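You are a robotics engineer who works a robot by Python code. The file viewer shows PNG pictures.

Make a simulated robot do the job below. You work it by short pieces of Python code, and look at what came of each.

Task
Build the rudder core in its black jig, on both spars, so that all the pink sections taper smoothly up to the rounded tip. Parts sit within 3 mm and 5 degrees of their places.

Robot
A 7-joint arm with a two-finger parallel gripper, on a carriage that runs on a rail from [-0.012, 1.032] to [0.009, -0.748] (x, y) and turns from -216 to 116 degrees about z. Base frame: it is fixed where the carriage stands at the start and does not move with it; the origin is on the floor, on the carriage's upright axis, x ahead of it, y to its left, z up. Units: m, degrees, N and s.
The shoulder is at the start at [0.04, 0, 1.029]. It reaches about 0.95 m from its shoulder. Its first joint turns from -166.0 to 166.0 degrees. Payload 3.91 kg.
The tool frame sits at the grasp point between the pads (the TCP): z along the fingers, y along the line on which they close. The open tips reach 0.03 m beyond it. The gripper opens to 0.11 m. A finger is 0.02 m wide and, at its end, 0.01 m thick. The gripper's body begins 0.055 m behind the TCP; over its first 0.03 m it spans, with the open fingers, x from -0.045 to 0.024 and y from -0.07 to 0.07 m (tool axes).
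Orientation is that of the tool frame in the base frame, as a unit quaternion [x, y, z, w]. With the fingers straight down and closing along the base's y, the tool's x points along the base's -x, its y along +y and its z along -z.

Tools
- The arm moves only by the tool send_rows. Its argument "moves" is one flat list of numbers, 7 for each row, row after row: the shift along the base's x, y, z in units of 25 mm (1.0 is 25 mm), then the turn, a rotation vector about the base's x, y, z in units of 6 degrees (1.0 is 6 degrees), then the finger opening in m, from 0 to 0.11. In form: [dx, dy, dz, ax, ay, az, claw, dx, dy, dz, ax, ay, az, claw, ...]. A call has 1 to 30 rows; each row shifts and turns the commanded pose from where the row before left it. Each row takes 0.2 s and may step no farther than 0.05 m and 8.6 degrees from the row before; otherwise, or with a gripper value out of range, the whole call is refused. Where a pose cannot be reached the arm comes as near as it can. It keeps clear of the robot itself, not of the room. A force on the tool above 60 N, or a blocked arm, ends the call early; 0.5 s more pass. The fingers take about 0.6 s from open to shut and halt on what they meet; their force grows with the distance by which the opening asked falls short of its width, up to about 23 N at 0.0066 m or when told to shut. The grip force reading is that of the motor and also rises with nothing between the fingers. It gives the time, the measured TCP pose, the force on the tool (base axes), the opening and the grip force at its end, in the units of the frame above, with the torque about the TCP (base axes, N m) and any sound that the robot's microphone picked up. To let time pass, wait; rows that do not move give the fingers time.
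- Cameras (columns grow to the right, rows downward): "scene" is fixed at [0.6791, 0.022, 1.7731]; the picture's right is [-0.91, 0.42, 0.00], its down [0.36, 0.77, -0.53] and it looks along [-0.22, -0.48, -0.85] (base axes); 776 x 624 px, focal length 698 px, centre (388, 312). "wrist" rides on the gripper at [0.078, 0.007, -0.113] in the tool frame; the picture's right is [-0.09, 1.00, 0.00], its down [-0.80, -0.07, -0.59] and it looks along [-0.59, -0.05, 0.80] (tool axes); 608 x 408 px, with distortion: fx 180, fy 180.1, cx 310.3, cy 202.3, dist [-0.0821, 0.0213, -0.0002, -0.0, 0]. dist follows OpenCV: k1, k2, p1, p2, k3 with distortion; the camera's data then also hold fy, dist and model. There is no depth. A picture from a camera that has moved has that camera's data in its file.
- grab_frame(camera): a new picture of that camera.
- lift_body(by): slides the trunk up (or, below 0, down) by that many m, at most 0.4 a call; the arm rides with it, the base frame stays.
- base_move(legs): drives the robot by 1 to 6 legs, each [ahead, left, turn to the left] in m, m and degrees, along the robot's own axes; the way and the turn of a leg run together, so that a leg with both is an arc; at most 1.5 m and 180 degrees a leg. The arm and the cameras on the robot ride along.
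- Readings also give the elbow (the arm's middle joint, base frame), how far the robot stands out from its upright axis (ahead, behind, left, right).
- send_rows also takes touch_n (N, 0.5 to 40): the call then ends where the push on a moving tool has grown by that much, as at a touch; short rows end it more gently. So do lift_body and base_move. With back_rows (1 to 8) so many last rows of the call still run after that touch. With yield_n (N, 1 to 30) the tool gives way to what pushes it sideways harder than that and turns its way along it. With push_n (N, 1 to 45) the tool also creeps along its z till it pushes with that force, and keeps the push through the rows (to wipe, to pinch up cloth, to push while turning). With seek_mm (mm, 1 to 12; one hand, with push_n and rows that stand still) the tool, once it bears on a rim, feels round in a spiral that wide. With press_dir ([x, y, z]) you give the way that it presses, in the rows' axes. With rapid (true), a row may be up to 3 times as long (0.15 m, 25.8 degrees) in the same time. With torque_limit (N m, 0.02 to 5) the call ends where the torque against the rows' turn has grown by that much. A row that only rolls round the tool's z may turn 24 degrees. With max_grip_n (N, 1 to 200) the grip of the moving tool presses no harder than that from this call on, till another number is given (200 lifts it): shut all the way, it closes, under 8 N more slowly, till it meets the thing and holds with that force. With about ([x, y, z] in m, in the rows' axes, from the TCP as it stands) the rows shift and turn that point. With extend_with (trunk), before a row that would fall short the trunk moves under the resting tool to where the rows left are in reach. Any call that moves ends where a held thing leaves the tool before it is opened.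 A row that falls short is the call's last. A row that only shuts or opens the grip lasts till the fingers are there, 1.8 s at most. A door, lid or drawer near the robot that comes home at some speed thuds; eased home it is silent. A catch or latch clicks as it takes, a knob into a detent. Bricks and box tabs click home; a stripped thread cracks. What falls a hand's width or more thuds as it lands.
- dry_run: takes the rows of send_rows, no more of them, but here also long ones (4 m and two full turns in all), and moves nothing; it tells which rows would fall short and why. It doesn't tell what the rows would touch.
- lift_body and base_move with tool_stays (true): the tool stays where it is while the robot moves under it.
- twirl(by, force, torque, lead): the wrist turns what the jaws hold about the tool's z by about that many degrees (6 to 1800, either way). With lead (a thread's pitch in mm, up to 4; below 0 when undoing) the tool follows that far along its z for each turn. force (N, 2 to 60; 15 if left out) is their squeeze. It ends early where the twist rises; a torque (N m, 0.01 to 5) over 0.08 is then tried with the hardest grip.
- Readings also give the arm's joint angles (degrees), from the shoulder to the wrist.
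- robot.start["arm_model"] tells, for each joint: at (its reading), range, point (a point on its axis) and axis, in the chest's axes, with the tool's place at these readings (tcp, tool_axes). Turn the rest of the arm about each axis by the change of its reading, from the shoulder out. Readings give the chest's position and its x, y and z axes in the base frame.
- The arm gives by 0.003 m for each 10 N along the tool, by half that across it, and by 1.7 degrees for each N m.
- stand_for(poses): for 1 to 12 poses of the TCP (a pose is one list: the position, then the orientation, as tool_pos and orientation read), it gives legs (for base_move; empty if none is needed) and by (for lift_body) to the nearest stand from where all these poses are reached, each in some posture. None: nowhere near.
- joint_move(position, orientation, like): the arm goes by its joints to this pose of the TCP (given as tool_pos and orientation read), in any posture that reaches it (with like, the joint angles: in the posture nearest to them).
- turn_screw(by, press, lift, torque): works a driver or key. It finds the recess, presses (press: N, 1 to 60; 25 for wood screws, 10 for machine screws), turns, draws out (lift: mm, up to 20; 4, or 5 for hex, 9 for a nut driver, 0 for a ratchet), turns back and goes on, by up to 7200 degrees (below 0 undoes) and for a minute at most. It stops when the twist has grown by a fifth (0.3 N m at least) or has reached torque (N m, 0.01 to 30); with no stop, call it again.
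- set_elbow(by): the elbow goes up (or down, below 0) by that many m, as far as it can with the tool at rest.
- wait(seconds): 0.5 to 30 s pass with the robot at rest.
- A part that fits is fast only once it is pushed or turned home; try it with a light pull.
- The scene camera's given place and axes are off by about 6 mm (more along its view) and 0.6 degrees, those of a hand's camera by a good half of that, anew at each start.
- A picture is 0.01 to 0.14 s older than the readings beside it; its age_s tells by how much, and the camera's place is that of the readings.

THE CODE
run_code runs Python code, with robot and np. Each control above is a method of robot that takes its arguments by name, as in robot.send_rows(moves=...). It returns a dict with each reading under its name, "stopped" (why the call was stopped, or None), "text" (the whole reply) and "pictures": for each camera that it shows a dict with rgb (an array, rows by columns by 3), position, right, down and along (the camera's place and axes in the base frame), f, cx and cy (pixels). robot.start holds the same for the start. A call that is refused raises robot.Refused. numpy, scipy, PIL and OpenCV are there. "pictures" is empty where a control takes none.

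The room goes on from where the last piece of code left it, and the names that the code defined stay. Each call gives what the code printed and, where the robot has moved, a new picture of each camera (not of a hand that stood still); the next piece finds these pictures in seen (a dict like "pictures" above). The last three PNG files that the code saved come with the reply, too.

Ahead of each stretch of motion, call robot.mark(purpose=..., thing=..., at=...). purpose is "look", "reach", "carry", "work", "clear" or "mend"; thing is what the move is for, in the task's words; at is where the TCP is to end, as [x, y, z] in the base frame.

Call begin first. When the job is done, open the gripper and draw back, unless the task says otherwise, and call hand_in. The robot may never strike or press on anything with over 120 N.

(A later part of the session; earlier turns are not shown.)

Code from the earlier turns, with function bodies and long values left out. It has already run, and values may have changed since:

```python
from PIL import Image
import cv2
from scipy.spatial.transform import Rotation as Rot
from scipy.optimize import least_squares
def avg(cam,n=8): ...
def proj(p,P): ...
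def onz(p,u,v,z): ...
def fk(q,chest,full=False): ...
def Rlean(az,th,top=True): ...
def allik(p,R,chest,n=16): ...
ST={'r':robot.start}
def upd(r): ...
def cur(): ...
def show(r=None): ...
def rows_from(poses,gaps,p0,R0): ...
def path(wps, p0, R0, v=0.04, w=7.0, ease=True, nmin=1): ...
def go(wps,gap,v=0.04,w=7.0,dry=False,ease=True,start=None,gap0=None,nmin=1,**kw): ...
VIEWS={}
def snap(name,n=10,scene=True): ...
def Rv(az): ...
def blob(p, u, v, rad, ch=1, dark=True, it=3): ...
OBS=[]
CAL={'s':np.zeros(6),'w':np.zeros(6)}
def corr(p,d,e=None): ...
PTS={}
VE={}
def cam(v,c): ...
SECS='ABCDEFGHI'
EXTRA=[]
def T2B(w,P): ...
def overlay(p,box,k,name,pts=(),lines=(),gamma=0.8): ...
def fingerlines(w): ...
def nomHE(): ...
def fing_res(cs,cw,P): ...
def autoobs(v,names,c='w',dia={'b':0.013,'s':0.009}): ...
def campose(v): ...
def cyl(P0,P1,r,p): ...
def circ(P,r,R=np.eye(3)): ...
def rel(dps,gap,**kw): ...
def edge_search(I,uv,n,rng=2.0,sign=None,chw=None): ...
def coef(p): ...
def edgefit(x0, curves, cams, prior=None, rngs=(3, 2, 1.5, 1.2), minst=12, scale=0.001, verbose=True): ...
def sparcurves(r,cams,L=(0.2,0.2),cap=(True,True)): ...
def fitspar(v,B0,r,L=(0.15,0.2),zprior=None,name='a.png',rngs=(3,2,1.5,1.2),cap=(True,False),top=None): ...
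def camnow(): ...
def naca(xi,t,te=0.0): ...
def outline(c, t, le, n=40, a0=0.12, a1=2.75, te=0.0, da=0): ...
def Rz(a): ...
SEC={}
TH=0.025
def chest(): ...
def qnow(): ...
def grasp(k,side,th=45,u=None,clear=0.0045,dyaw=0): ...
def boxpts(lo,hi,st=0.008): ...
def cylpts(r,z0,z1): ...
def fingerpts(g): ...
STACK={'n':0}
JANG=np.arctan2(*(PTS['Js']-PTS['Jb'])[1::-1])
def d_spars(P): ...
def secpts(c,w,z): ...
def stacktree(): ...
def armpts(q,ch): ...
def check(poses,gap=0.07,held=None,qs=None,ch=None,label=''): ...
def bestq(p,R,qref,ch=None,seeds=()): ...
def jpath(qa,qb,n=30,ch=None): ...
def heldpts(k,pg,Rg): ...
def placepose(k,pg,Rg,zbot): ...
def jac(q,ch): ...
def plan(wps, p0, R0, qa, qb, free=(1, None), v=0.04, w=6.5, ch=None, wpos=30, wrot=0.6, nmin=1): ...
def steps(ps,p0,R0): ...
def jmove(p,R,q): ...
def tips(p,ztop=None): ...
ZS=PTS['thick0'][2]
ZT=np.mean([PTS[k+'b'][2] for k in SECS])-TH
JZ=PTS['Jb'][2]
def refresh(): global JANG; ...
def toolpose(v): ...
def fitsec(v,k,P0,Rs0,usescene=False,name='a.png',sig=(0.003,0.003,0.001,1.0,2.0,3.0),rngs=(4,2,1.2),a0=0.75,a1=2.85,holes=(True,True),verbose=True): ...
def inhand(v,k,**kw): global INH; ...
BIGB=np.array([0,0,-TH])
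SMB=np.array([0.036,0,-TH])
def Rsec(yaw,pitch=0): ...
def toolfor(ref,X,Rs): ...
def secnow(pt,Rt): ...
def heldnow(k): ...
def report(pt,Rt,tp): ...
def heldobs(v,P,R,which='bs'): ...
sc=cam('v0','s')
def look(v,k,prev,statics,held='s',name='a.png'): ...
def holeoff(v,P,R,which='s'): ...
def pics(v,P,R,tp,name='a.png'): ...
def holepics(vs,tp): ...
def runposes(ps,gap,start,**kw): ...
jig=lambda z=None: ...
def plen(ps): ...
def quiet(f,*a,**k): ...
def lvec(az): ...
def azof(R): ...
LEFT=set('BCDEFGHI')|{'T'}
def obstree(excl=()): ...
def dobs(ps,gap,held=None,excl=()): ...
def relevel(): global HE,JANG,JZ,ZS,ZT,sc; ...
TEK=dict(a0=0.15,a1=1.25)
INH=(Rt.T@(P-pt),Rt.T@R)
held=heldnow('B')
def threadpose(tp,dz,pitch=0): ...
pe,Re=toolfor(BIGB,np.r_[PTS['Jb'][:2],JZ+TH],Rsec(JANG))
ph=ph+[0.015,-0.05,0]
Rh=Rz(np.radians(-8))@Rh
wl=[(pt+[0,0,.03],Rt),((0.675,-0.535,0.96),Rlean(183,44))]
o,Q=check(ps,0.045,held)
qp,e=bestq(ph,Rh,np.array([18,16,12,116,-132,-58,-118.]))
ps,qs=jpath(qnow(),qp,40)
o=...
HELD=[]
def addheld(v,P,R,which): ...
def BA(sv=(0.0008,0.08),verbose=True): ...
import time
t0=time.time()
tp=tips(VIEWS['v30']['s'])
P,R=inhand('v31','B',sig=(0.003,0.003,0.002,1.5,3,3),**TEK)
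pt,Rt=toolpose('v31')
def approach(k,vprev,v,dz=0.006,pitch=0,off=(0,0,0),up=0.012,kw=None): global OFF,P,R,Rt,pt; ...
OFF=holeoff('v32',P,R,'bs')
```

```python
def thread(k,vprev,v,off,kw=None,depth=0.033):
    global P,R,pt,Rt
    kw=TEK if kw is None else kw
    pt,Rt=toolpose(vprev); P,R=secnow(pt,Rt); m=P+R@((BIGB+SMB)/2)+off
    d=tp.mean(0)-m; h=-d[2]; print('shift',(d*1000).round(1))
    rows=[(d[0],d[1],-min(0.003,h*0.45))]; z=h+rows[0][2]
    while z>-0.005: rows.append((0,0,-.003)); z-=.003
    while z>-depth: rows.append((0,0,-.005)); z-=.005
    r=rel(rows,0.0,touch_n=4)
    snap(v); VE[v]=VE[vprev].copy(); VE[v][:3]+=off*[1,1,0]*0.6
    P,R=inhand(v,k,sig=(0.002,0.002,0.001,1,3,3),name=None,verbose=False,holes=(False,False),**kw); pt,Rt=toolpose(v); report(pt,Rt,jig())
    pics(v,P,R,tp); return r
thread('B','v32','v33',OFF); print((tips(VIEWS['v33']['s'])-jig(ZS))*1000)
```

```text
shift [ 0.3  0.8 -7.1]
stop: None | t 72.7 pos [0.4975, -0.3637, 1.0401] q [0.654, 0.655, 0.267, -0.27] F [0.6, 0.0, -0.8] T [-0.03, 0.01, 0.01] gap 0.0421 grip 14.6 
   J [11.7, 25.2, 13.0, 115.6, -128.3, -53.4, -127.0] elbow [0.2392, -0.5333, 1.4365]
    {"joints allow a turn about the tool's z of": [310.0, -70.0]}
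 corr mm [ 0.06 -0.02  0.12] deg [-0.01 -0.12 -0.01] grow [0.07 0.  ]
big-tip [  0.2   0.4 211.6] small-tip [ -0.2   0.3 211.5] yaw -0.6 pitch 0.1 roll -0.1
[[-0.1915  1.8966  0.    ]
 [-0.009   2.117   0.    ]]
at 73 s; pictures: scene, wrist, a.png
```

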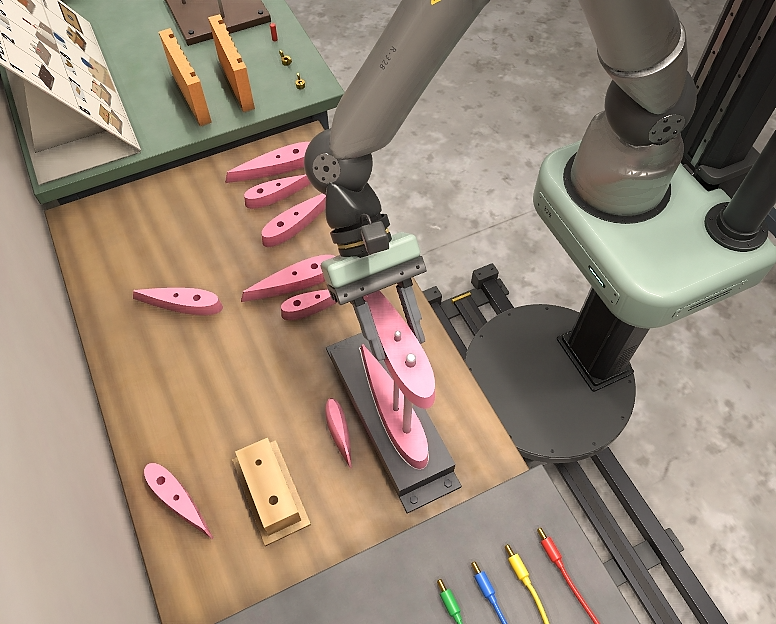

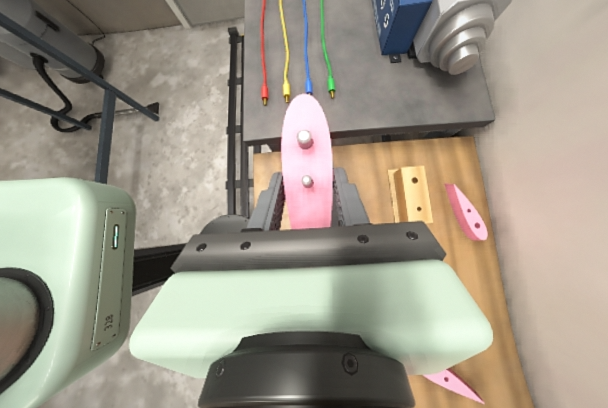

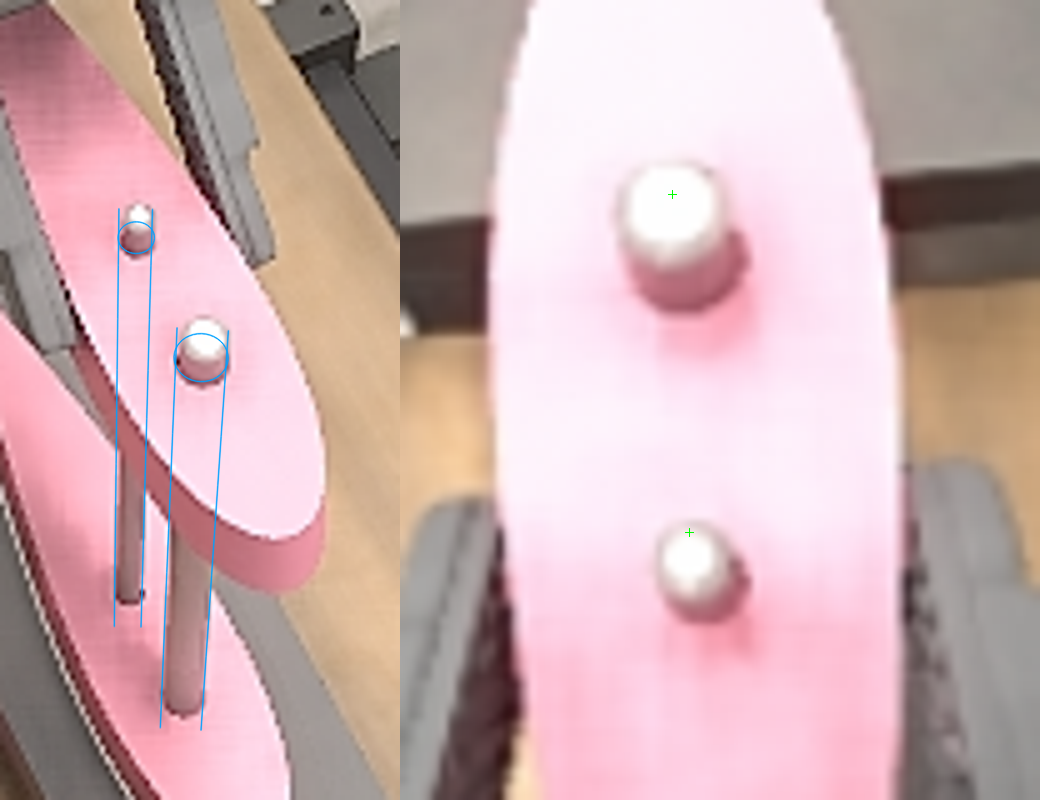

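```python
def slide(k,vprev,v,above=0.014,bias=(0,0,0),kw=None):
    global P,R,pt,Rt
    kw=TEK if kw is None else kw
    pt,Rt=toolpose(vprev)
    pp,Rp=toolfor(BIGB,np.r_[PTS['Jb'][:2],JZ+STACK['n']*TH+above]+bias,Rsec(JANG,0))
    o,Q=quiet(check,path([(pp-[0,0,above],Rp)],pt,Rt,v=0.02),0.04); print('clear',o[:,:4].min(0).round(3),o[:,-1].min().round(2),Q[-1].round())
    assert o[:,0].min()>0.008 and o[:,3].min()>0.02 and o[:,-1].min()>-0.5
    go([(pp,Rp)],0.0,start=(pt,Rt),v=0.02)
    snap(v); VE[v]=VE[vprev].copy()
    P,R=inhand(v,k,sig=(0.002,0.002,0.001,1,3,3),name=None,verbose=False,holes=(False,False),**kw); pt,Rt=toolpose(v); report(pt,Rt,jig(JZ+STACK['n']*TH))
    print('tips',((tips(VIEWS[v]['s'])-jig(ZS))*1000).round(1)[:,:2].tolist()); pics(v,P,R,tp)
slide('B','v33','v34')
```

```text
clear [0.017 0.005 0.005 0.099] -0.0 [  14.   50.   16.  114. -120.  -38. -150.]
stop: None | t 74.8 pos [0.4959, -0.3647, 0.8675] q [0.65, 0.657, 0.266, -0.273] F [0.0, -1.6, -0.8] T [-0.05, -0.02, -0.01] gap 0.0421 grip 14.2 
   J [13.8, 47.7, 15.4, 114.9, -119.8, -39.1, -148.1] elbow [0.3454, -0.5657, 1.3326]
    {"joints allow a turn about the tool's z of": [330.0, -60.0]}
 corr mm [-0.15 -0.04  0.11] deg [-0.01 -0.01  0.2 ] grow [0.08 0.  ]
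big-tip [-2.1  1.3 16.1] small-tip [-2.   1.2 15.9] yaw 0.1 pitch 0.2 roll -0.3
tips [[-2.1, 6.7], [-2.0, 6.6]]
at 75 s; pictures: scene, wrist, a.png
```

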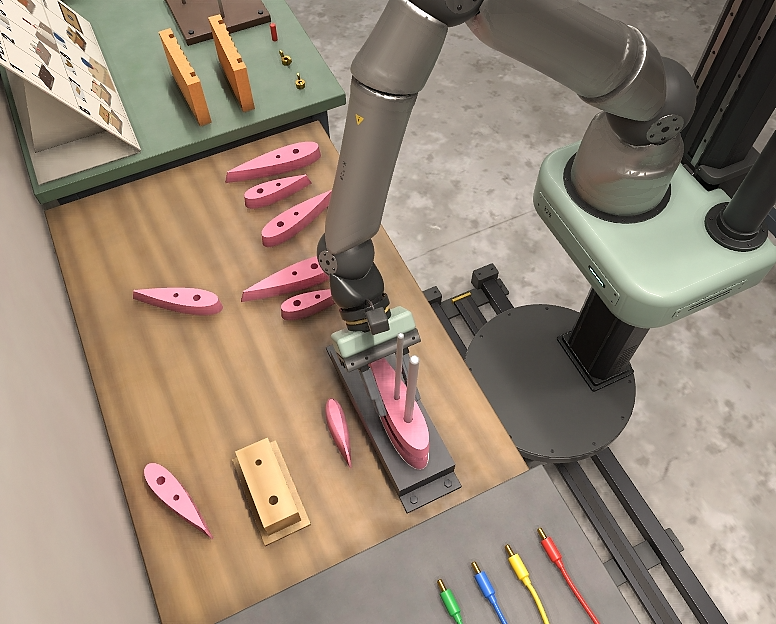

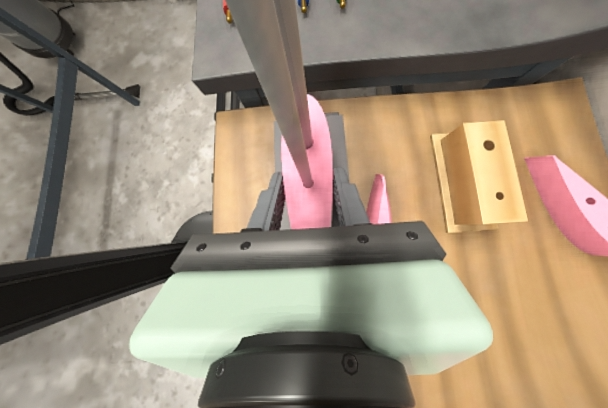

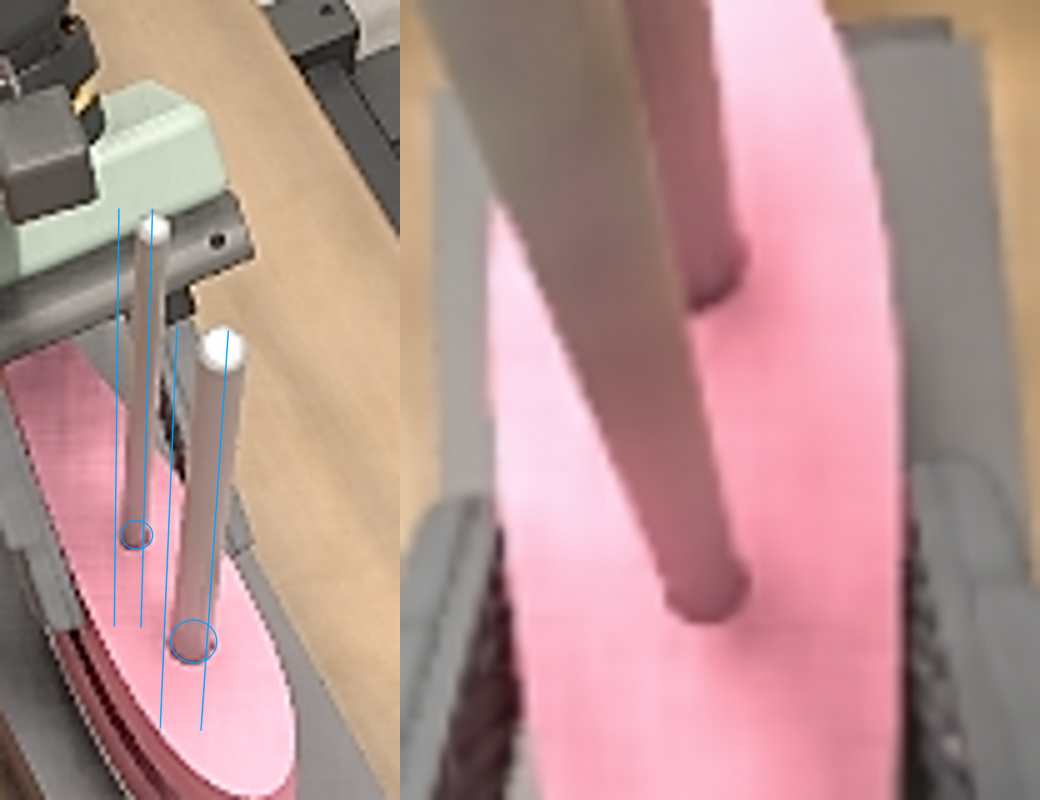

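```python
def seat(k,vprev,v,d=None,kw=None,extra=0.006):
    global P,R,pt,Rt
    kw=TEK if kw is None else kw
    pt,Rt=toolpose(vprev); P,R=secnow(pt,Rt); zs=JZ+STACK['n']*TH; h=(P+R@BIGB)[2]-zs
    if d is None:
        e=(tips(VIEWS[vprev]['s'])-jig(ZS)).mean(0)[:2]-[0,0.0008]; fr=(P[2]-0.0125-ZT-0.012)/(ZS-ZT-0.012)
        d=-e*fr-0.0004*np.clip(e/0.003,-1,1)
    print('shift',np.round(np.array(d)*1000,1),'h',round(h,4))
    rows=[(d[0]/2,d[1]/2,-.004),(d[0]/2,d[1]/2,-.004)]; z=h-.008
    while z>-extra: st=.004 if z>.007 else .002; rows.append((0,0,-st)); z-=st
    r=rel(rows,0.0,touch_n=5)
    snap(v); VE[v]=VE[vprev].copy()
    P,R=inhand(v,k,sig=(0.002,0.002,0.001,1,3,3),name=None,verbose=False,holes=(False,False),**kw); pt,Rt=toolpose(v); report(pt,Rt,jig(zs))
    print('tips',((tips(VIEWS[v]['s'])-jig(ZS))*1000).round(1)[:,:2].tolist()); pics(v,P,R,tp); return r
r=seat('B','v34','v35')
```

```text
shift [ 0.9 -2. ] h 0.0161
stop: stopped in row 6: the force on the tool changed by as much as was asked; the commanded pose now lies on the row's line, as far along as the tool got | t 76.5 pos [0.4974, -0.3643, 0.8526] q [0.65, 0.657, 0.267, -0.272] F [-0.1, -0.7, 0.1] T [0.03, 0.0, -0.02] gap 0.0421 grip 14.2 
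   J [14.2, 50.1, 15.6, 114.0, -119.2, -38.3, -149.8] elbow [0.3516, -0.5712, 1.3242]
    {"joints allow a turn about the tool's z of": [330.0, -50.0], 'stopped in row 6': "the force on the tool changed by as much as was asked; the commanded pose now lies on the row's line, as far along as the tool got"}
 corr mm [-0.09  0.    0.08] deg [-0.01 -0.14  0.11] grow [0.07 0.  ]
big-tip [ 0.4 -1.   1.1] small-tip [ 0.5 -1.1  0.9] yaw 0.2 pitch 0.3 roll -0.3
tips [[1.2, 3.5], [0.7, 3.1]]
at 77 s; pictures: scene, wrist, a.png
```

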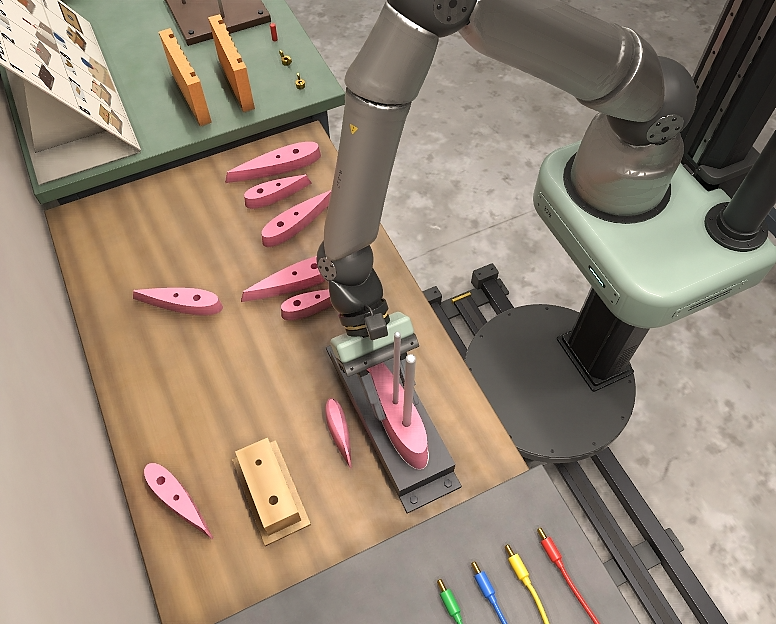

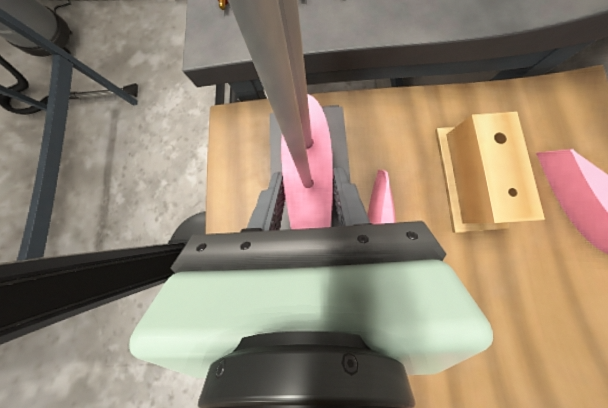

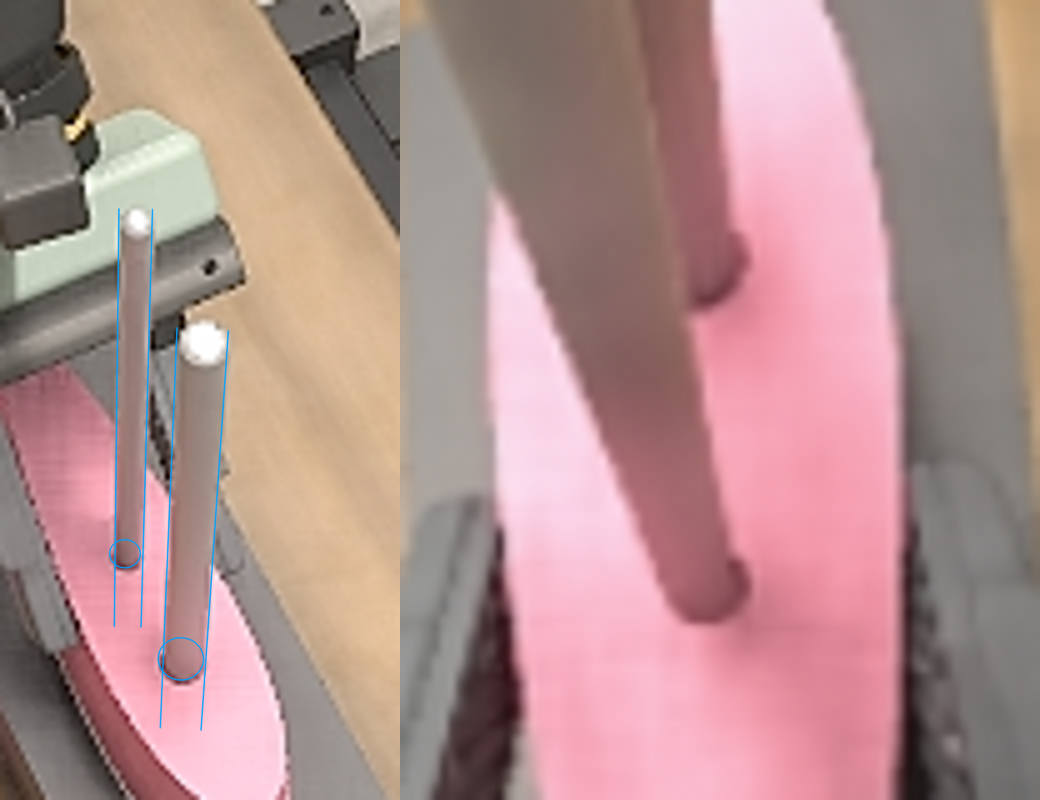

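```python
STACK['n']=2; LEFT.discard('B')
pg,Rg,az=grasp('C','LE',u=0.0); pre=pg+0.013*lvec(az)+[0,0,0.033]
az0=azof(Rt)
wps=[(pt+0.035*lvec(az0)+[0,0,0.045],Rt),((0.49,-0.52,0.95),Rlean(256,45)),((0.44,-0.76,0.93),Rlean(210,45)),(pre+[-.005,.015,.035],Rlean(az+3,45)),(pre,Rg)]
ps=path(wps,pt,Rt); o,Q=check(ps,0.06); dobs(ps,0.06); print(Q[::2].round()); print(o[:4,:4].round(3))
print(robot.dry_run(moves=rows_from(ps+[(pg,Rg)],[0.06]*(len(ps)+1),pt,Rt))['text'])
```

```text
min: body,fing,held,arm to core | zbody zheld zarm | -xmax ymin -ikerr
   [ 0.03   0.01   0.01   0.112  0.832  0.797  0.915 -0.574 -1.004 -0.   ] [ 0  0  0  0 17 17 17  0 17 15] n 18 J end [  59.   54.   -6.  109.  -78.  -43. -154.]
   others: body,fing,held [0.057 0.017 0.017] [17 17 17]
[[  15.   47.   14.  114. -121.  -41. -148.]
 [  20.   39.   11.  117. -123.  -47. -145.]
 [  27.   35.    7.  119. -123.  -50. -144.]
 [  34.   34.    4.  122. -117.  -49. -146.]
 [  40.   34.    1.  123. -111.  -48. -148.]
 [  46.   35.   -2.  122. -104.  -48. -149.]
 [  52.   38.   -5.  120.  -98.  -47. -149.]
 [  57.   45.   -6.  115.  -91.  -46. -150.]
 [  59.   52.   -6.  110.  -80.  -43. -153.]]
[[0.03  0.01  0.01  0.112]
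 [0.056 0.031 0.031 0.138]
 [0.091 0.053 0.053 0.173]
 [0.131 0.073 0.073 0.213]]
every row is in reach
at 77 s; pictures: scene, wrist
```

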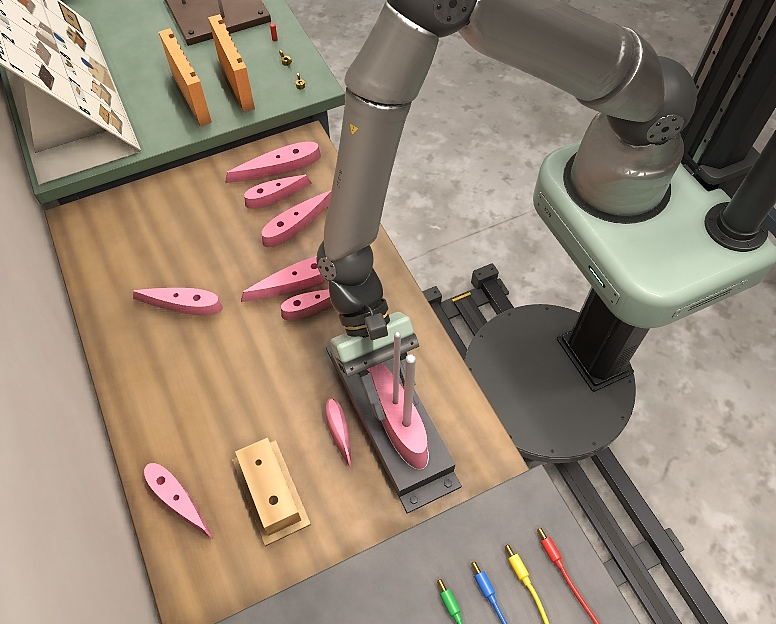

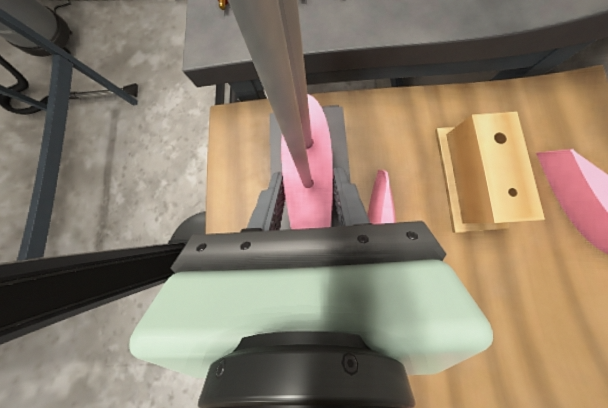

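```python
robot.mark(purpose='clear',thing='second pink section',at=[0.497,-0.40,0.90])
rel([(0,0,0)],0.06)
robot.mark(purpose='reach',thing='third pink section',at=pg.tolist())
go(wps,0.058,start=(pt,Rt))
LEK=dict(a0=0.75,a1=2.85)
def stillsnap(v):
    for i in range(6):
        a=avg('wrist',3); b=avg('wrist',3)
        ch=(np.abs(cv2.GaussianBlur(a['rgb']-b['rgb'],(0,0),1.5)).max(2)>22).sum()
        if ch<5: break
        print('something moves',ch)
    snap(v)
def overview(v,name='b.png'):
    L=[]
    for k in LEFT-{'T'}:
        S_=SEC[k]; L.append(S_['b']+outline(S_['c'],S_['t'],S_['le'],a0=0,a1=np.pi)@Rz(S_['ang']).T)
    overlay(cam(v,'s'),(110,110,470,560),2,name,lines=L,gamma=1)
def prefit(v,k,kw):
    stillsnap(v); S=SEC[k]
    P,R=fitsec(v,k,S['b'],Rz(S['ang']),sig=(.005,.005,.001,.2,.2,5),**kw); overview(v)
    print('tips',((tips(VIEWS[v]['s'])-jig(ZS))*1000).round(1)[:,:2].tolist()); return P,R
P,R=prefit('v36','C',LEK)
```

```text
stop: None | t 77.1 pos [0.4974, -0.3641, 0.8528] q [0.652, 0.657, 0.263, -0.272] F [0.3, -0.5, -0.6] T [0.01, 0.04, -0.03] gap 0.0604 grip 0.1 
   J [13.8, 49.9, 15.3, 113.9, -119.5, -38.3, -149.1] elbow [0.352, -0.5643, 1.329]
    {'mean force': [-0.13, -0.1, 0.68], "joints allow a turn about the tool's z of": [330.0, -50.0]}
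stop: None | t 81.1 pos [0.4016, -0.9283, 0.8247] q [0.926, -0.013, 0.378, 0.005] F [-0.1, 0.7, -0.1] T [0.0, 0.02, 0.0] gap 0.0583 grip 0.1 
   J [58.5, 53.8, -6.1, 108.9, -78.7, -42.9, -153.7] elbow [0.2137, -0.7833, 1.3019]
    {"joints allow a turn about the tool's z of": [330.0, -20.0]}
fit rms px 0.20 n 128
 corr mm [ 1.16 -1.76 -0.53] deg [-0.   -0.01  0.04] grow [0.14 0.  ]
tips [[0.9, 3.6], [0.9, 3.5]]
at 81 s; pictures: scene, wrist, a.png, b.png
```

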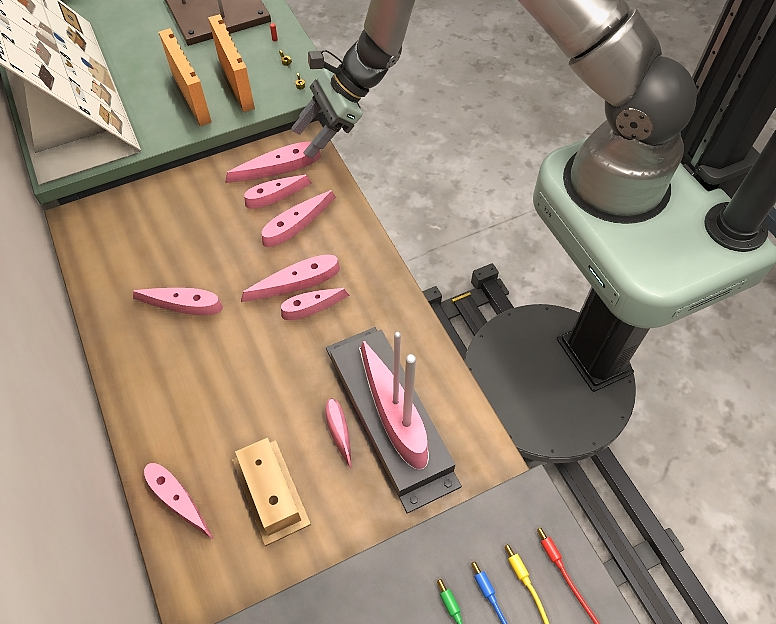

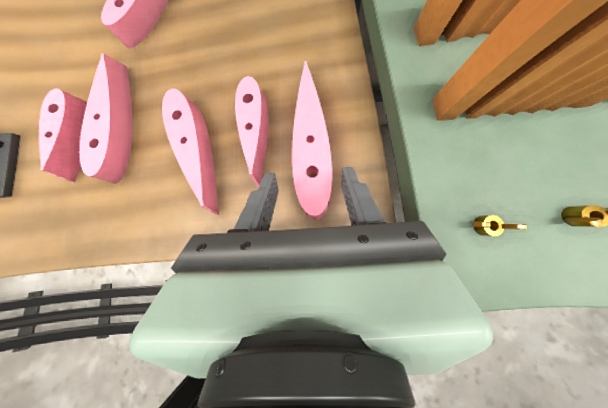

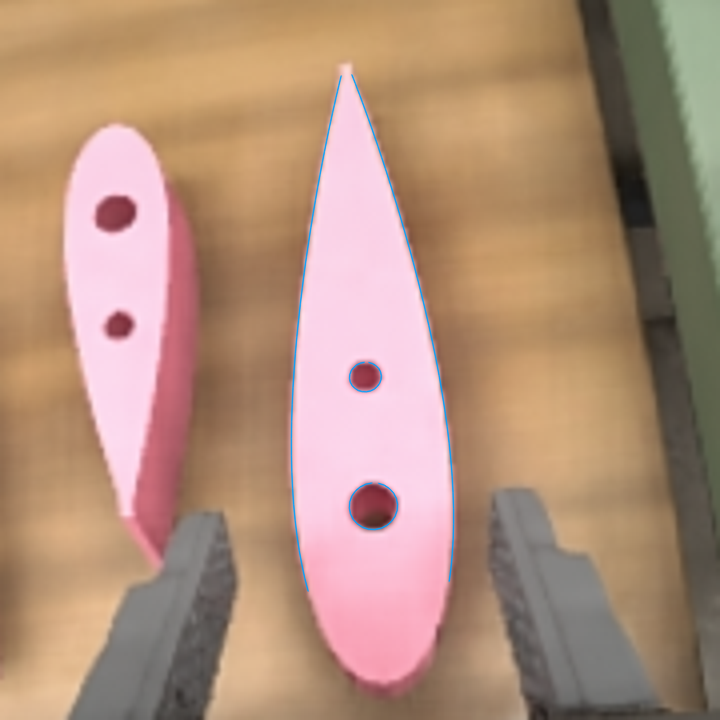

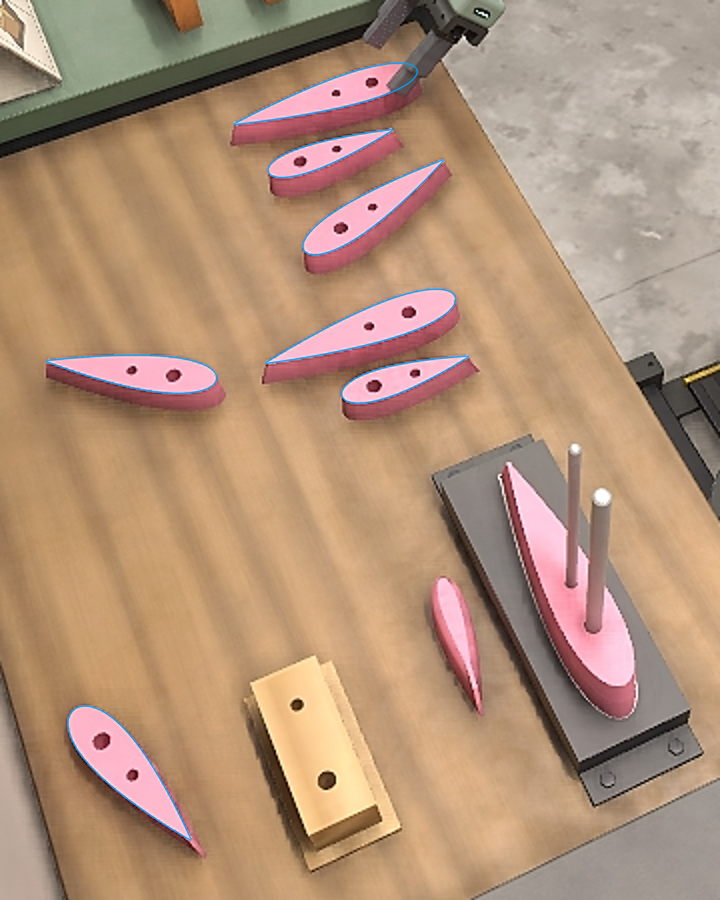

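```python
PC,RC=P,R
def fitshaft(v,base,r,h0,h1,sides=(-1,1),rngs=(8,5,3,2,1.5),x0=(0,0)):
    p=cam(v,'w')
    def cv(x,ci):
        B=base+[x[2],x[3],0]; a=np.array([x[0],x[1],1.]); a/=np.linalg.norm(a); out=[]
        ts=np.linspace(h0,h1,40)[:,None]; C=B+ts*a; d=p['position']-B; d=d-a*(d@a); D=np.linalg.norm(d); e=d/D; n=np.cross(a,e)
        for s_ in sides:
            X=C+r*(r/D*e+s_*np.sqrt(1-(r/D)**2)*n); out.append((X,X+a*1e-4,None))
        return out
    x,M=edgefit([x0[0],x0[1],0,0],cv,[p],lambda x:x[2:]/0.0001,rngs=rngs,minst=5)
    return x,overlay(p,(220,0,360,200),4,None,lines=[c[0] for c in cv(x,0)],gamma=.8)
ims=[]
for v in ('v34','v35'):
    P_,R_=secnow(*toolpose(v)); x,im=fitshaft(v,P_+R_@[.036,0,0],.004,0.004,0.085); ims.append(im); print(v,'thin lean at tip mm',x[:2]*270,x[2:]*1000)
Image.fromarray(np.hstack(ims)).save('a.png')
ims=[]
for v in ('v14','v25','v30','v36'):
    ims.append(overlay(cam(v,'s'),(388,322,424,366),10,None,pts=[jig(ZS)],gamma=1.2))
Image.fromarray(np.hstack(ims)).save('b.png')
```

```text
fit rms px 0.22 n 80
v34 thin lean at tip mm [-0.6238  5.6584] [-0.2812  0.0262]
fit rms px 0.33 n 80
v35 thin lean at tip mm [2.4347 1.9556] [-0.68    0.0217]
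at 81 s; pictures: a.png, b.png
```

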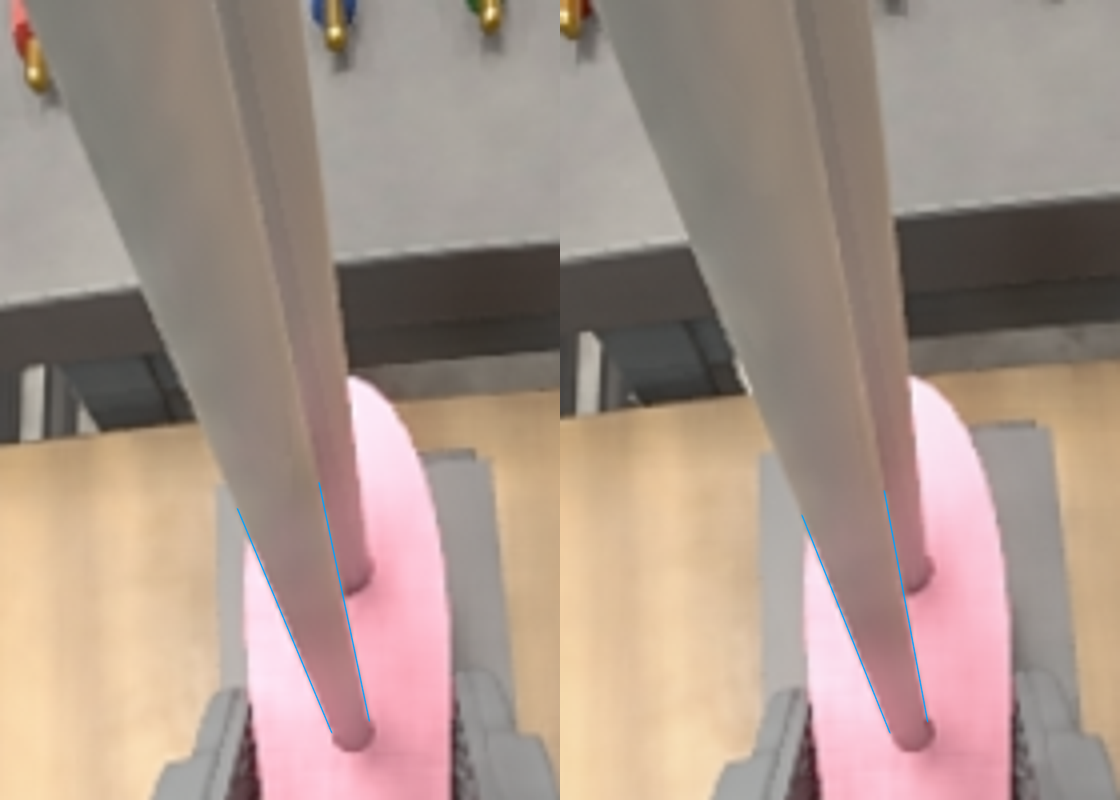

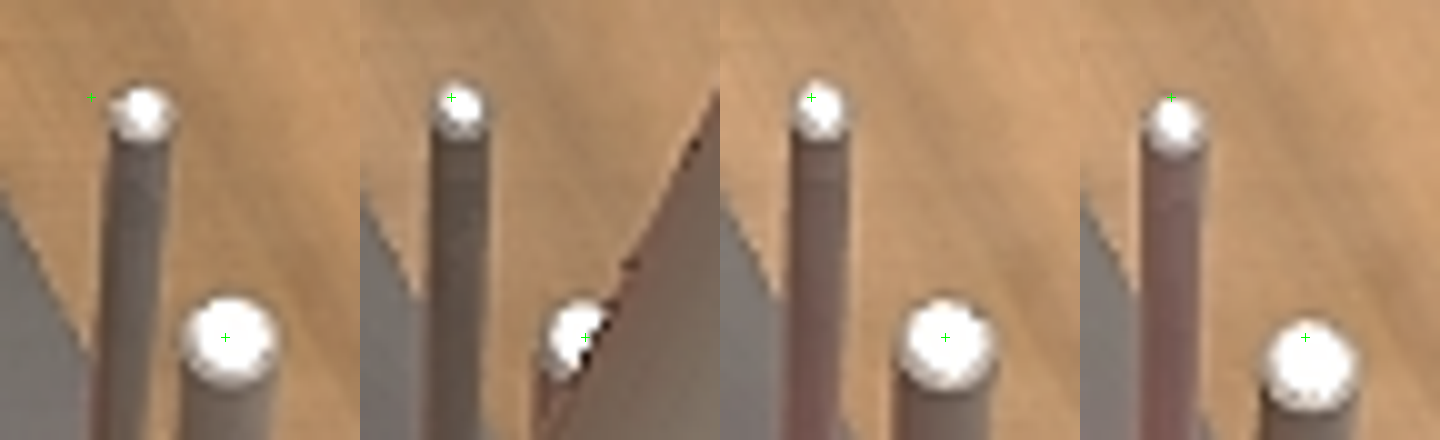

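```python
ZS=PTS['thick0'][2]-0.0025; DZS=-0.0025
def pick(k,side,u,vpre,v1,P,R,kw,gap,gap0=None,th=45):
    global INH,pt,Rt,pg,Rg
    S=SEC[k]; S.update(b=P.copy(),ang=np.arctan2(R[1,0],R[0,0]),moved=True)
    pg,Rg,az=grasp(k,side,th=th,u=u); pg[2]+=P[2]-(ZT+TH); pt,Rt=toolpose(vpre)
    wps=[(pg+0.3*(pt-pg)*[0.5,0.2,1],Rg),(pg,Rg)]
    ps=path(wps,pt,Rt,v=0.014); dobs(ps,gap0 or gap,excl=(k,))
    go(wps,gap,gap0=gap0,start=(pt,Rt),v=0.014)
    stillsnap(v1+'0'); VE[v1+'0']=VE.get(vpre,np.zeros(6)).copy()
    P1,R1=fitsec(v1+'0',k,S['b'],Rz(S['ang']),sig=(.005,.005,.001,.2,.2,5),name=None,verbose=False,**kw)
    pt,Rt=toolpose(v1+'0'); e=(pg+(P1-S['b']))-pt; print('err',(e*1000).round(1))
    assert np.abs(e).max()<0.004
    d=e*(np.abs(e)>0.0012)
    rel([tuple(d)] if d.any() else [(0,0,0)],0.0) 
    if ST['r']['grip_force']<10: rel([(0,0,0)],0.0)
    snap(v1); VE[v1]=VE[v1+'0'].copy(); pt,Rt=toolpose(v1)
    P,R=fitsec(v1,k,P1,R1,sig=(.003,.003,.0007,.5,.5,3),**kw)
    INH=(Rt.T@(P-pt),Rt.T@R); print('in hand',INH[0])
pick('C','LE',0.0,'v36','v37',PC,RC,LEK,0.058)
tp=tips(VIEWS['v37']['s']); print((tp-jig(ZS))*1000)
held=heldnow('C')
ph,Rh=threadpose(tp,0.045)
for via,azl in (((0.43,-0.90,0.90),176),((0.46,-0.86,0.97),170)):
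    ps=path([(pt+[0,0,.03],Rt),(via,Rlean(azl,45))],pt,Rt); o,Q=check(ps,0.043,held)
    qp,e=bestq(ph,Rh,np.array([-34,34,7,87,-37,92,-41.]))
    ps,qs=jpath(Q[-1],qp,40); check(ps,0.043,held=held,qs=qs); print(np.array([np.r_[p,(R_@INH[1])[2,2]] for p,R_ in ps])[::6].round(3))
```

```text
others: body,fing,held [0.027 0.024 0.024] [2 2 2]
stop: None | t 82.2 pos [0.4148, -0.9311, 0.7895] q [0.923, -0.016, 0.385, 0.009] F [-0.7, 0.4, -0.5] T [0.0, 0.0, -0.02] gap 0.0583 grip 0.1 
   J [59.1, 59.5, -4.1, 105.3, -74.4, -42.4, -158.1] elbow [0.2247, -0.8008, 1.2721]
    {"joints allow a turn about the tool's z of": [360.0, -20.0]}
 corr mm [0.15 0.79 0.16] deg [-0.   -0.05  0.17] grow [0.1 0. ]
err [ 1.2 -0.4  1.2]
stop: None | t 83.3 pos [0.4137, -0.9299, 0.7896] q [0.923, -0.016, 0.385, 0.009] F [0.4, 0.3, -0.9] T [0.01, -0.05, -0.04] gap 0.0412 grip 15.2 
   J [59.0, 59.5, -4.1, 105.4, -74.3, -42.4, -158.1] elbow [0.2247, -0.8008, 1.2721]
    {"joints allow a turn about the tool's z of": [360.0, -20.0]}
fit rms px 0.25 n 128
 corr mm [-0.5   1.35 -1.46] deg [-0.01 -0.02 -0.38] grow [0.09 0.  ]
in hand [ 0.0105 -0.0001  0.0198]
[[0.2449 2.4147 0.    ]
 [0.2474 2.2427 0.    ]]
 min: body,fing,held,arm to core | zbody zheld zarm | -xmax ymin -ikerr
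   [ 0.387  0.398  0.408  0.418  0.834  0.797  0.918 -0.597 -1.003 -0.   ] [2 2 2 0 0 0 0 2 0 0] n 3 J end [  55.   43.   -3.  115.  -78.  -38. -148.]
 min: body,fing,held,arm to core | zbody zheld zarm | -xmax ymin -ikerr
   [ 0.055  0.026  0.027  0.122  0.906  0.85   0.99  -0.739 -0.971  0.   ] [33 36 37 29  0  6  0 18  0  0] n 40 J end [-38.  33.   1.  86. -34.  92. -44.]
[[ 0.43  -0.9    0.9    1.   ]
 [ 0.513 -0.868  0.906  0.989]
 [ 0.583 -0.806  0.929  0.976]
 [ 0.628 -0.713  0.961  0.975]
 [ 0.64  -0.598  1.     0.982]
 [ 0.612 -0.471  1.043  0.991]
 [ 0.544 -0.348  1.092  0.999]]
 min: body,fing,held,arm to core | zbody zheld zarm | -xmax ymin -ikerr
   [ 0.36   0.378  0.388  0.418  0.818  0.78   0.901 -0.625 -1.004 -0.   ] [5 5 5 0 0 0 0 5 0 1] n 6 J end [  50.   31.   -1.  121.  -72.  -29. -141.]
 min: body,fing,held,arm to core | zbody zheld zarm | -xmax ymin -ikerr
   [ 0.061  0.028  0.028  0.132  0.976  0.917  1.055 -0.723 -0.927  0.   ] [34 36 36 28  0  8  0 17  0  0] n 40 J end [-38.  33.   1.  86. -34.  92. -44.]
[[ 0.46  -0.86   0.97   1.   ]
 [ 0.528 -0.824  0.971  0.992]
 [ 0.583 -0.762  0.983  0.983]
 [ 0.618 -0.676  1.004  0.98 ]
 [ 0.624 -0.572  1.03   0.984]
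 [ 0.598 -0.458  1.061  0.991]
 [ 0.538 -0.345  1.098  0.999]]
at 83 s; pictures: scene, wrist, a.png
```

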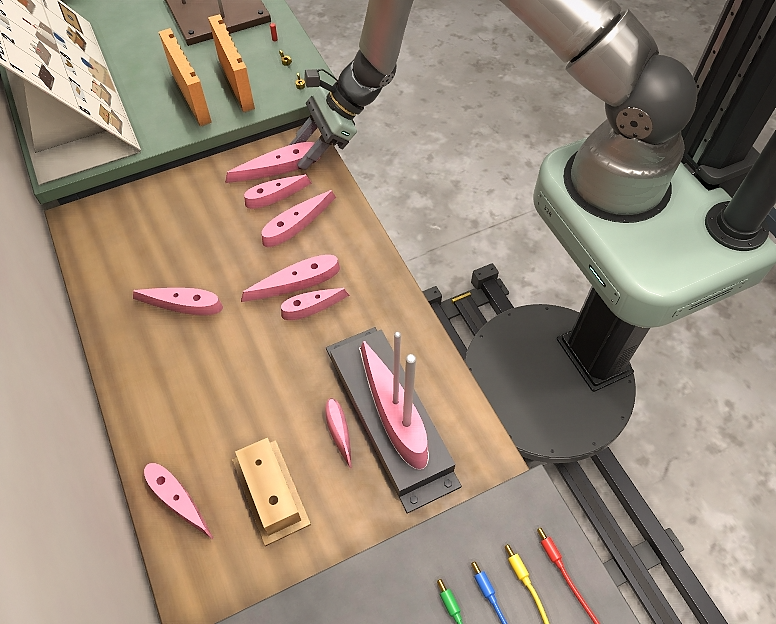

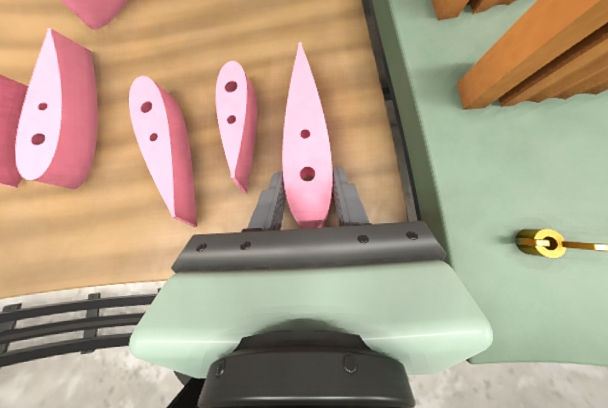

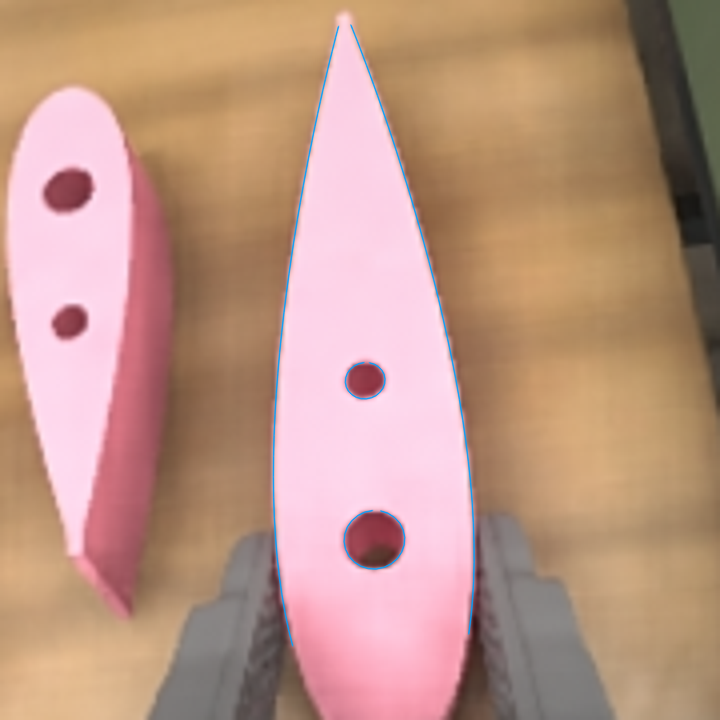

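```python
def carry(k,name,via,azl,ph,Rh,qref,v,kw,gap=0.043,minc=0.022,thl=45):
    global P,R,pt,Rt
    held=heldnow(k); wl=[(pt+[0,0,.03],Rt),(via,Rlean(azl,thl))]
    ps=path(wl,pt,Rt); o1,Q=quiet(check,ps,gap,held)
    qp,e=bestq(ph,Rh,np.array(qref,float)); ps,qs=jpath(Q[-1],qp,40); o,_=check(ps,gap,held=held,qs=qs); d=dobs(ps,gap,held,excl=(k,))
    assert o[:,:4].min()>minc and o1[:,:4].min()>0.015 and d.min()>0.03 and o[:,7].min()>-0.87 and e<0.3
    pe,Re=toolfor(BIGB,np.r_[PTS['Jb'][:2],JZ+STACK['n']*TH],Rsec(JANG))
    robot.mark(purpose='carry',thing=name,at=pe.tolist())
    go(wl,0.0,start=(pt,Rt)); LEFT.discard(k)
    ps,qs=jpath(qnow(),qp,40); o,_=quiet(check,ps,gap,held=held,qs=qs); assert o[:,:4].min()>minc-0.003
    jmove(ph,Rh,qp); snap(v)
QLE=[-34,34,7,87,-37,92,-41.]
carry('C','third pink section',(0.44,-0.89,0.92),175,ph,Rh,QLE,'v38',LEK)
VE['v38']=(VE['v18']+VE['v19']+VE['v20']+VE['v22'])/4
P,R=inhand('v38','C',sig=(0.003,0.003,0.001,1.5,3,3),**LEK); pt,Rt=toolpose('v38'); report(pt,Rt,tp); OFF=holeoff('v38',P,R,'s'); pics('v38',P,R,tp,'b.png')
```

```text
min: body,fing,held,arm to core | zbody zheld zarm | -xmax ymin -ikerr
   [ 0.057  0.026  0.027  0.125  0.926  0.87   1.01  -0.737 -0.961  0.   ] [33 36 37 28  0  7  0 18  0  0] n 40 J end [-38.  33.   1.  86. -34.  92. -44.]
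   others: body,fing,held [0.111 0.106 0.097] [1 2 3]
stop: None | t 84.7 pos [0.4419, -0.8879, 0.9226] q [0.923, -0.042, 0.381, 0.017] F [0.1, -1.0, -0.1] T [0.0, 0.03, 0.04] gap 0.0412 grip 13.2 
   J [53.0, 39.2, -3.8, 117.1, -76.8, -36.2, -145.4] elbow [0.2073, -0.7205, 1.382]
    {"joints allow a turn about the tool's z of": [360.0, -30.0]}
Traceback (most recent call last):
  File "code65", line 14, in <module>
    carry('C','third pink section',(0.44,-0.89,0.92),175,ph,Rh,QLE,'v38',LEK)
    ~~~~~^^^^^^^^^^^^^^^^^^^^^^^^^^^^^^^^^^^^^^^^^^^^^^^^^^^^^^^^^^^^^^^^^^^^
  File "code65", line 12, in carry
    jmove(ph,Rh,qp); snap(v)
    ~~~~~^^^^^^^^^^
  File "code32", line 3, in jmove
    r=upd(robot.joint_move(position=[float(x) for x in p],orientation=[float(x) for x in Rot.from_matrix(R).as_quat()],like=[float(x) for x in q])); show(r); return r
          ~~~~~~~~~~~~~~~~^^^^^^^^^^^^^^^^^^^^^^^^^^^^^^^^^^^^^^^^^^^^^^^^^^^^^^^^^^^^^^^^^^^^^^^^^^^^^^^^^^^^^^^^^^^^^^^^^^^^^^^^^^^^^^^^^^^^^^^^
Refused: it found no way there; nothing moved
at 85 s; pictures: scene, wrist
```

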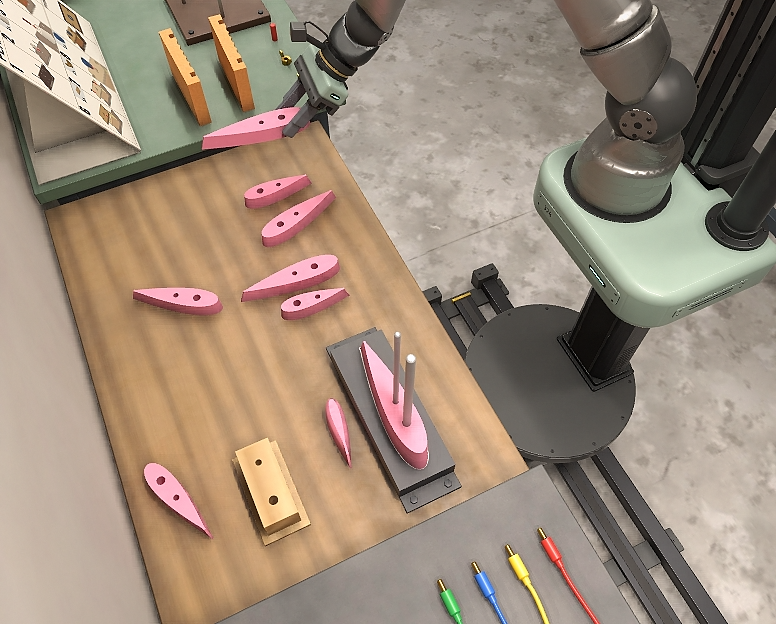

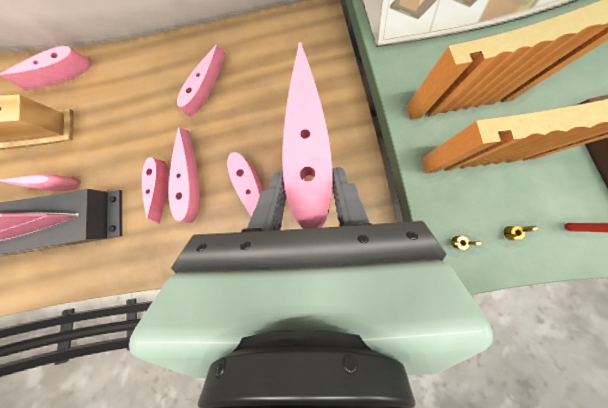

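```python
snap('v38'); pt,Rt=toolpose('v38'); held=heldnow('C')
pp,Rp=threadpose(tp,0.006)
def simrows(ps,q=None,ch=None):
    q=qnow() if q is None else q; ch=chest() if ch is None else ch; Q=[];E=[]
    for p,R in ps:
        for sub in range(3):
            for it in range(4):
                pc,Rc,J=jac(q,ch); e=np.r_[p-pc,Rot.from_matrix(R@Rc.T).as_rotvec()]
                if it==0: e0=e/(3-sub); tgt=(pc+e0[:3],Rot.from_rotvec(e0[3:]).as_matrix()@Rc)
                e=np.r_[tgt[0]-pc,Rot.from_matrix(tgt[1]@Rc.T).as_rotvec()]
                q=q+J.T@np.linalg.solve(J@J.T+1e-7*np.eye(6),e)
        Q.append(q.copy())
    return np.array(Q)
for th1,th2,zz in ((45,45,1.0),(42,40,1.0),(38,36,1.0),(48,50,1.0),(42,42,1.04),(36,40,1.04)):
    wps=[((0.52,-0.76,zz),Rlean(158,th1)),((0.56,-0.52,1.085),Rlean(122,th2)),(pp+[0.012,-0.03,0.04],Rlean(93,45)),(pp+[0,0,.014],Rp),(pp,Rp)]
    ps=path(wps,pt,Rt); Q=simrows(ps); print(th1,th2,zz,len(ps),'end',Q[-1].round(),'maxstep',np.abs(np.diff(Q,axis=0)).max().round(),'J3',Q[:,2].min().round(),Q[:,2].max().round(),'J5',Q[:,4].min().round(),'J7',Q[:,6].min().round(),Q[:,6].max().round())
```

```text
45 45 1.0 18 end [-82.  76. -91.  88.  31.  86. -96.] maxstep 24.0 J3 -94.0 -2.0 J5 -73.0 J7 -168.0 -96.0
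42 40 1.0 18 end [-81.  65. -79.  88.  19.  82. -86.] maxstep 23.0 J3 -82.0 -2.0 J5 -73.0 J7 -155.0 -86.0
38 36 1.0 18 end [-71.  47. -52.  88.  -6.  79. -65.] maxstep 20.0 J3 -54.0 -0.0 J5 -74.0 J7 -144.0 -65.0
48 50 1.0 18 end [ -81.   85. -101.   88.   40.   92. -104.] maxstep 25.0 J3 -103.0 -2.0 J5 -72.0 J7 -186.0 -104.0
42 42 1.04 18 end [-79.  57. -69.  88.   9.  80. -78.] maxstep 27.0 J3 -72.0 2.0 J5 -75.0 J7 -143.0 -78.0
36 40 1.04 18 end [ -82.   82.  -98.   88. -143.  -90.   79.] maxstep 32.0 J3 -100.0 3.0 J5 -145.0 J7 -142.0 79.0
at 85 s; pictures: none, as the robot has not moved
```

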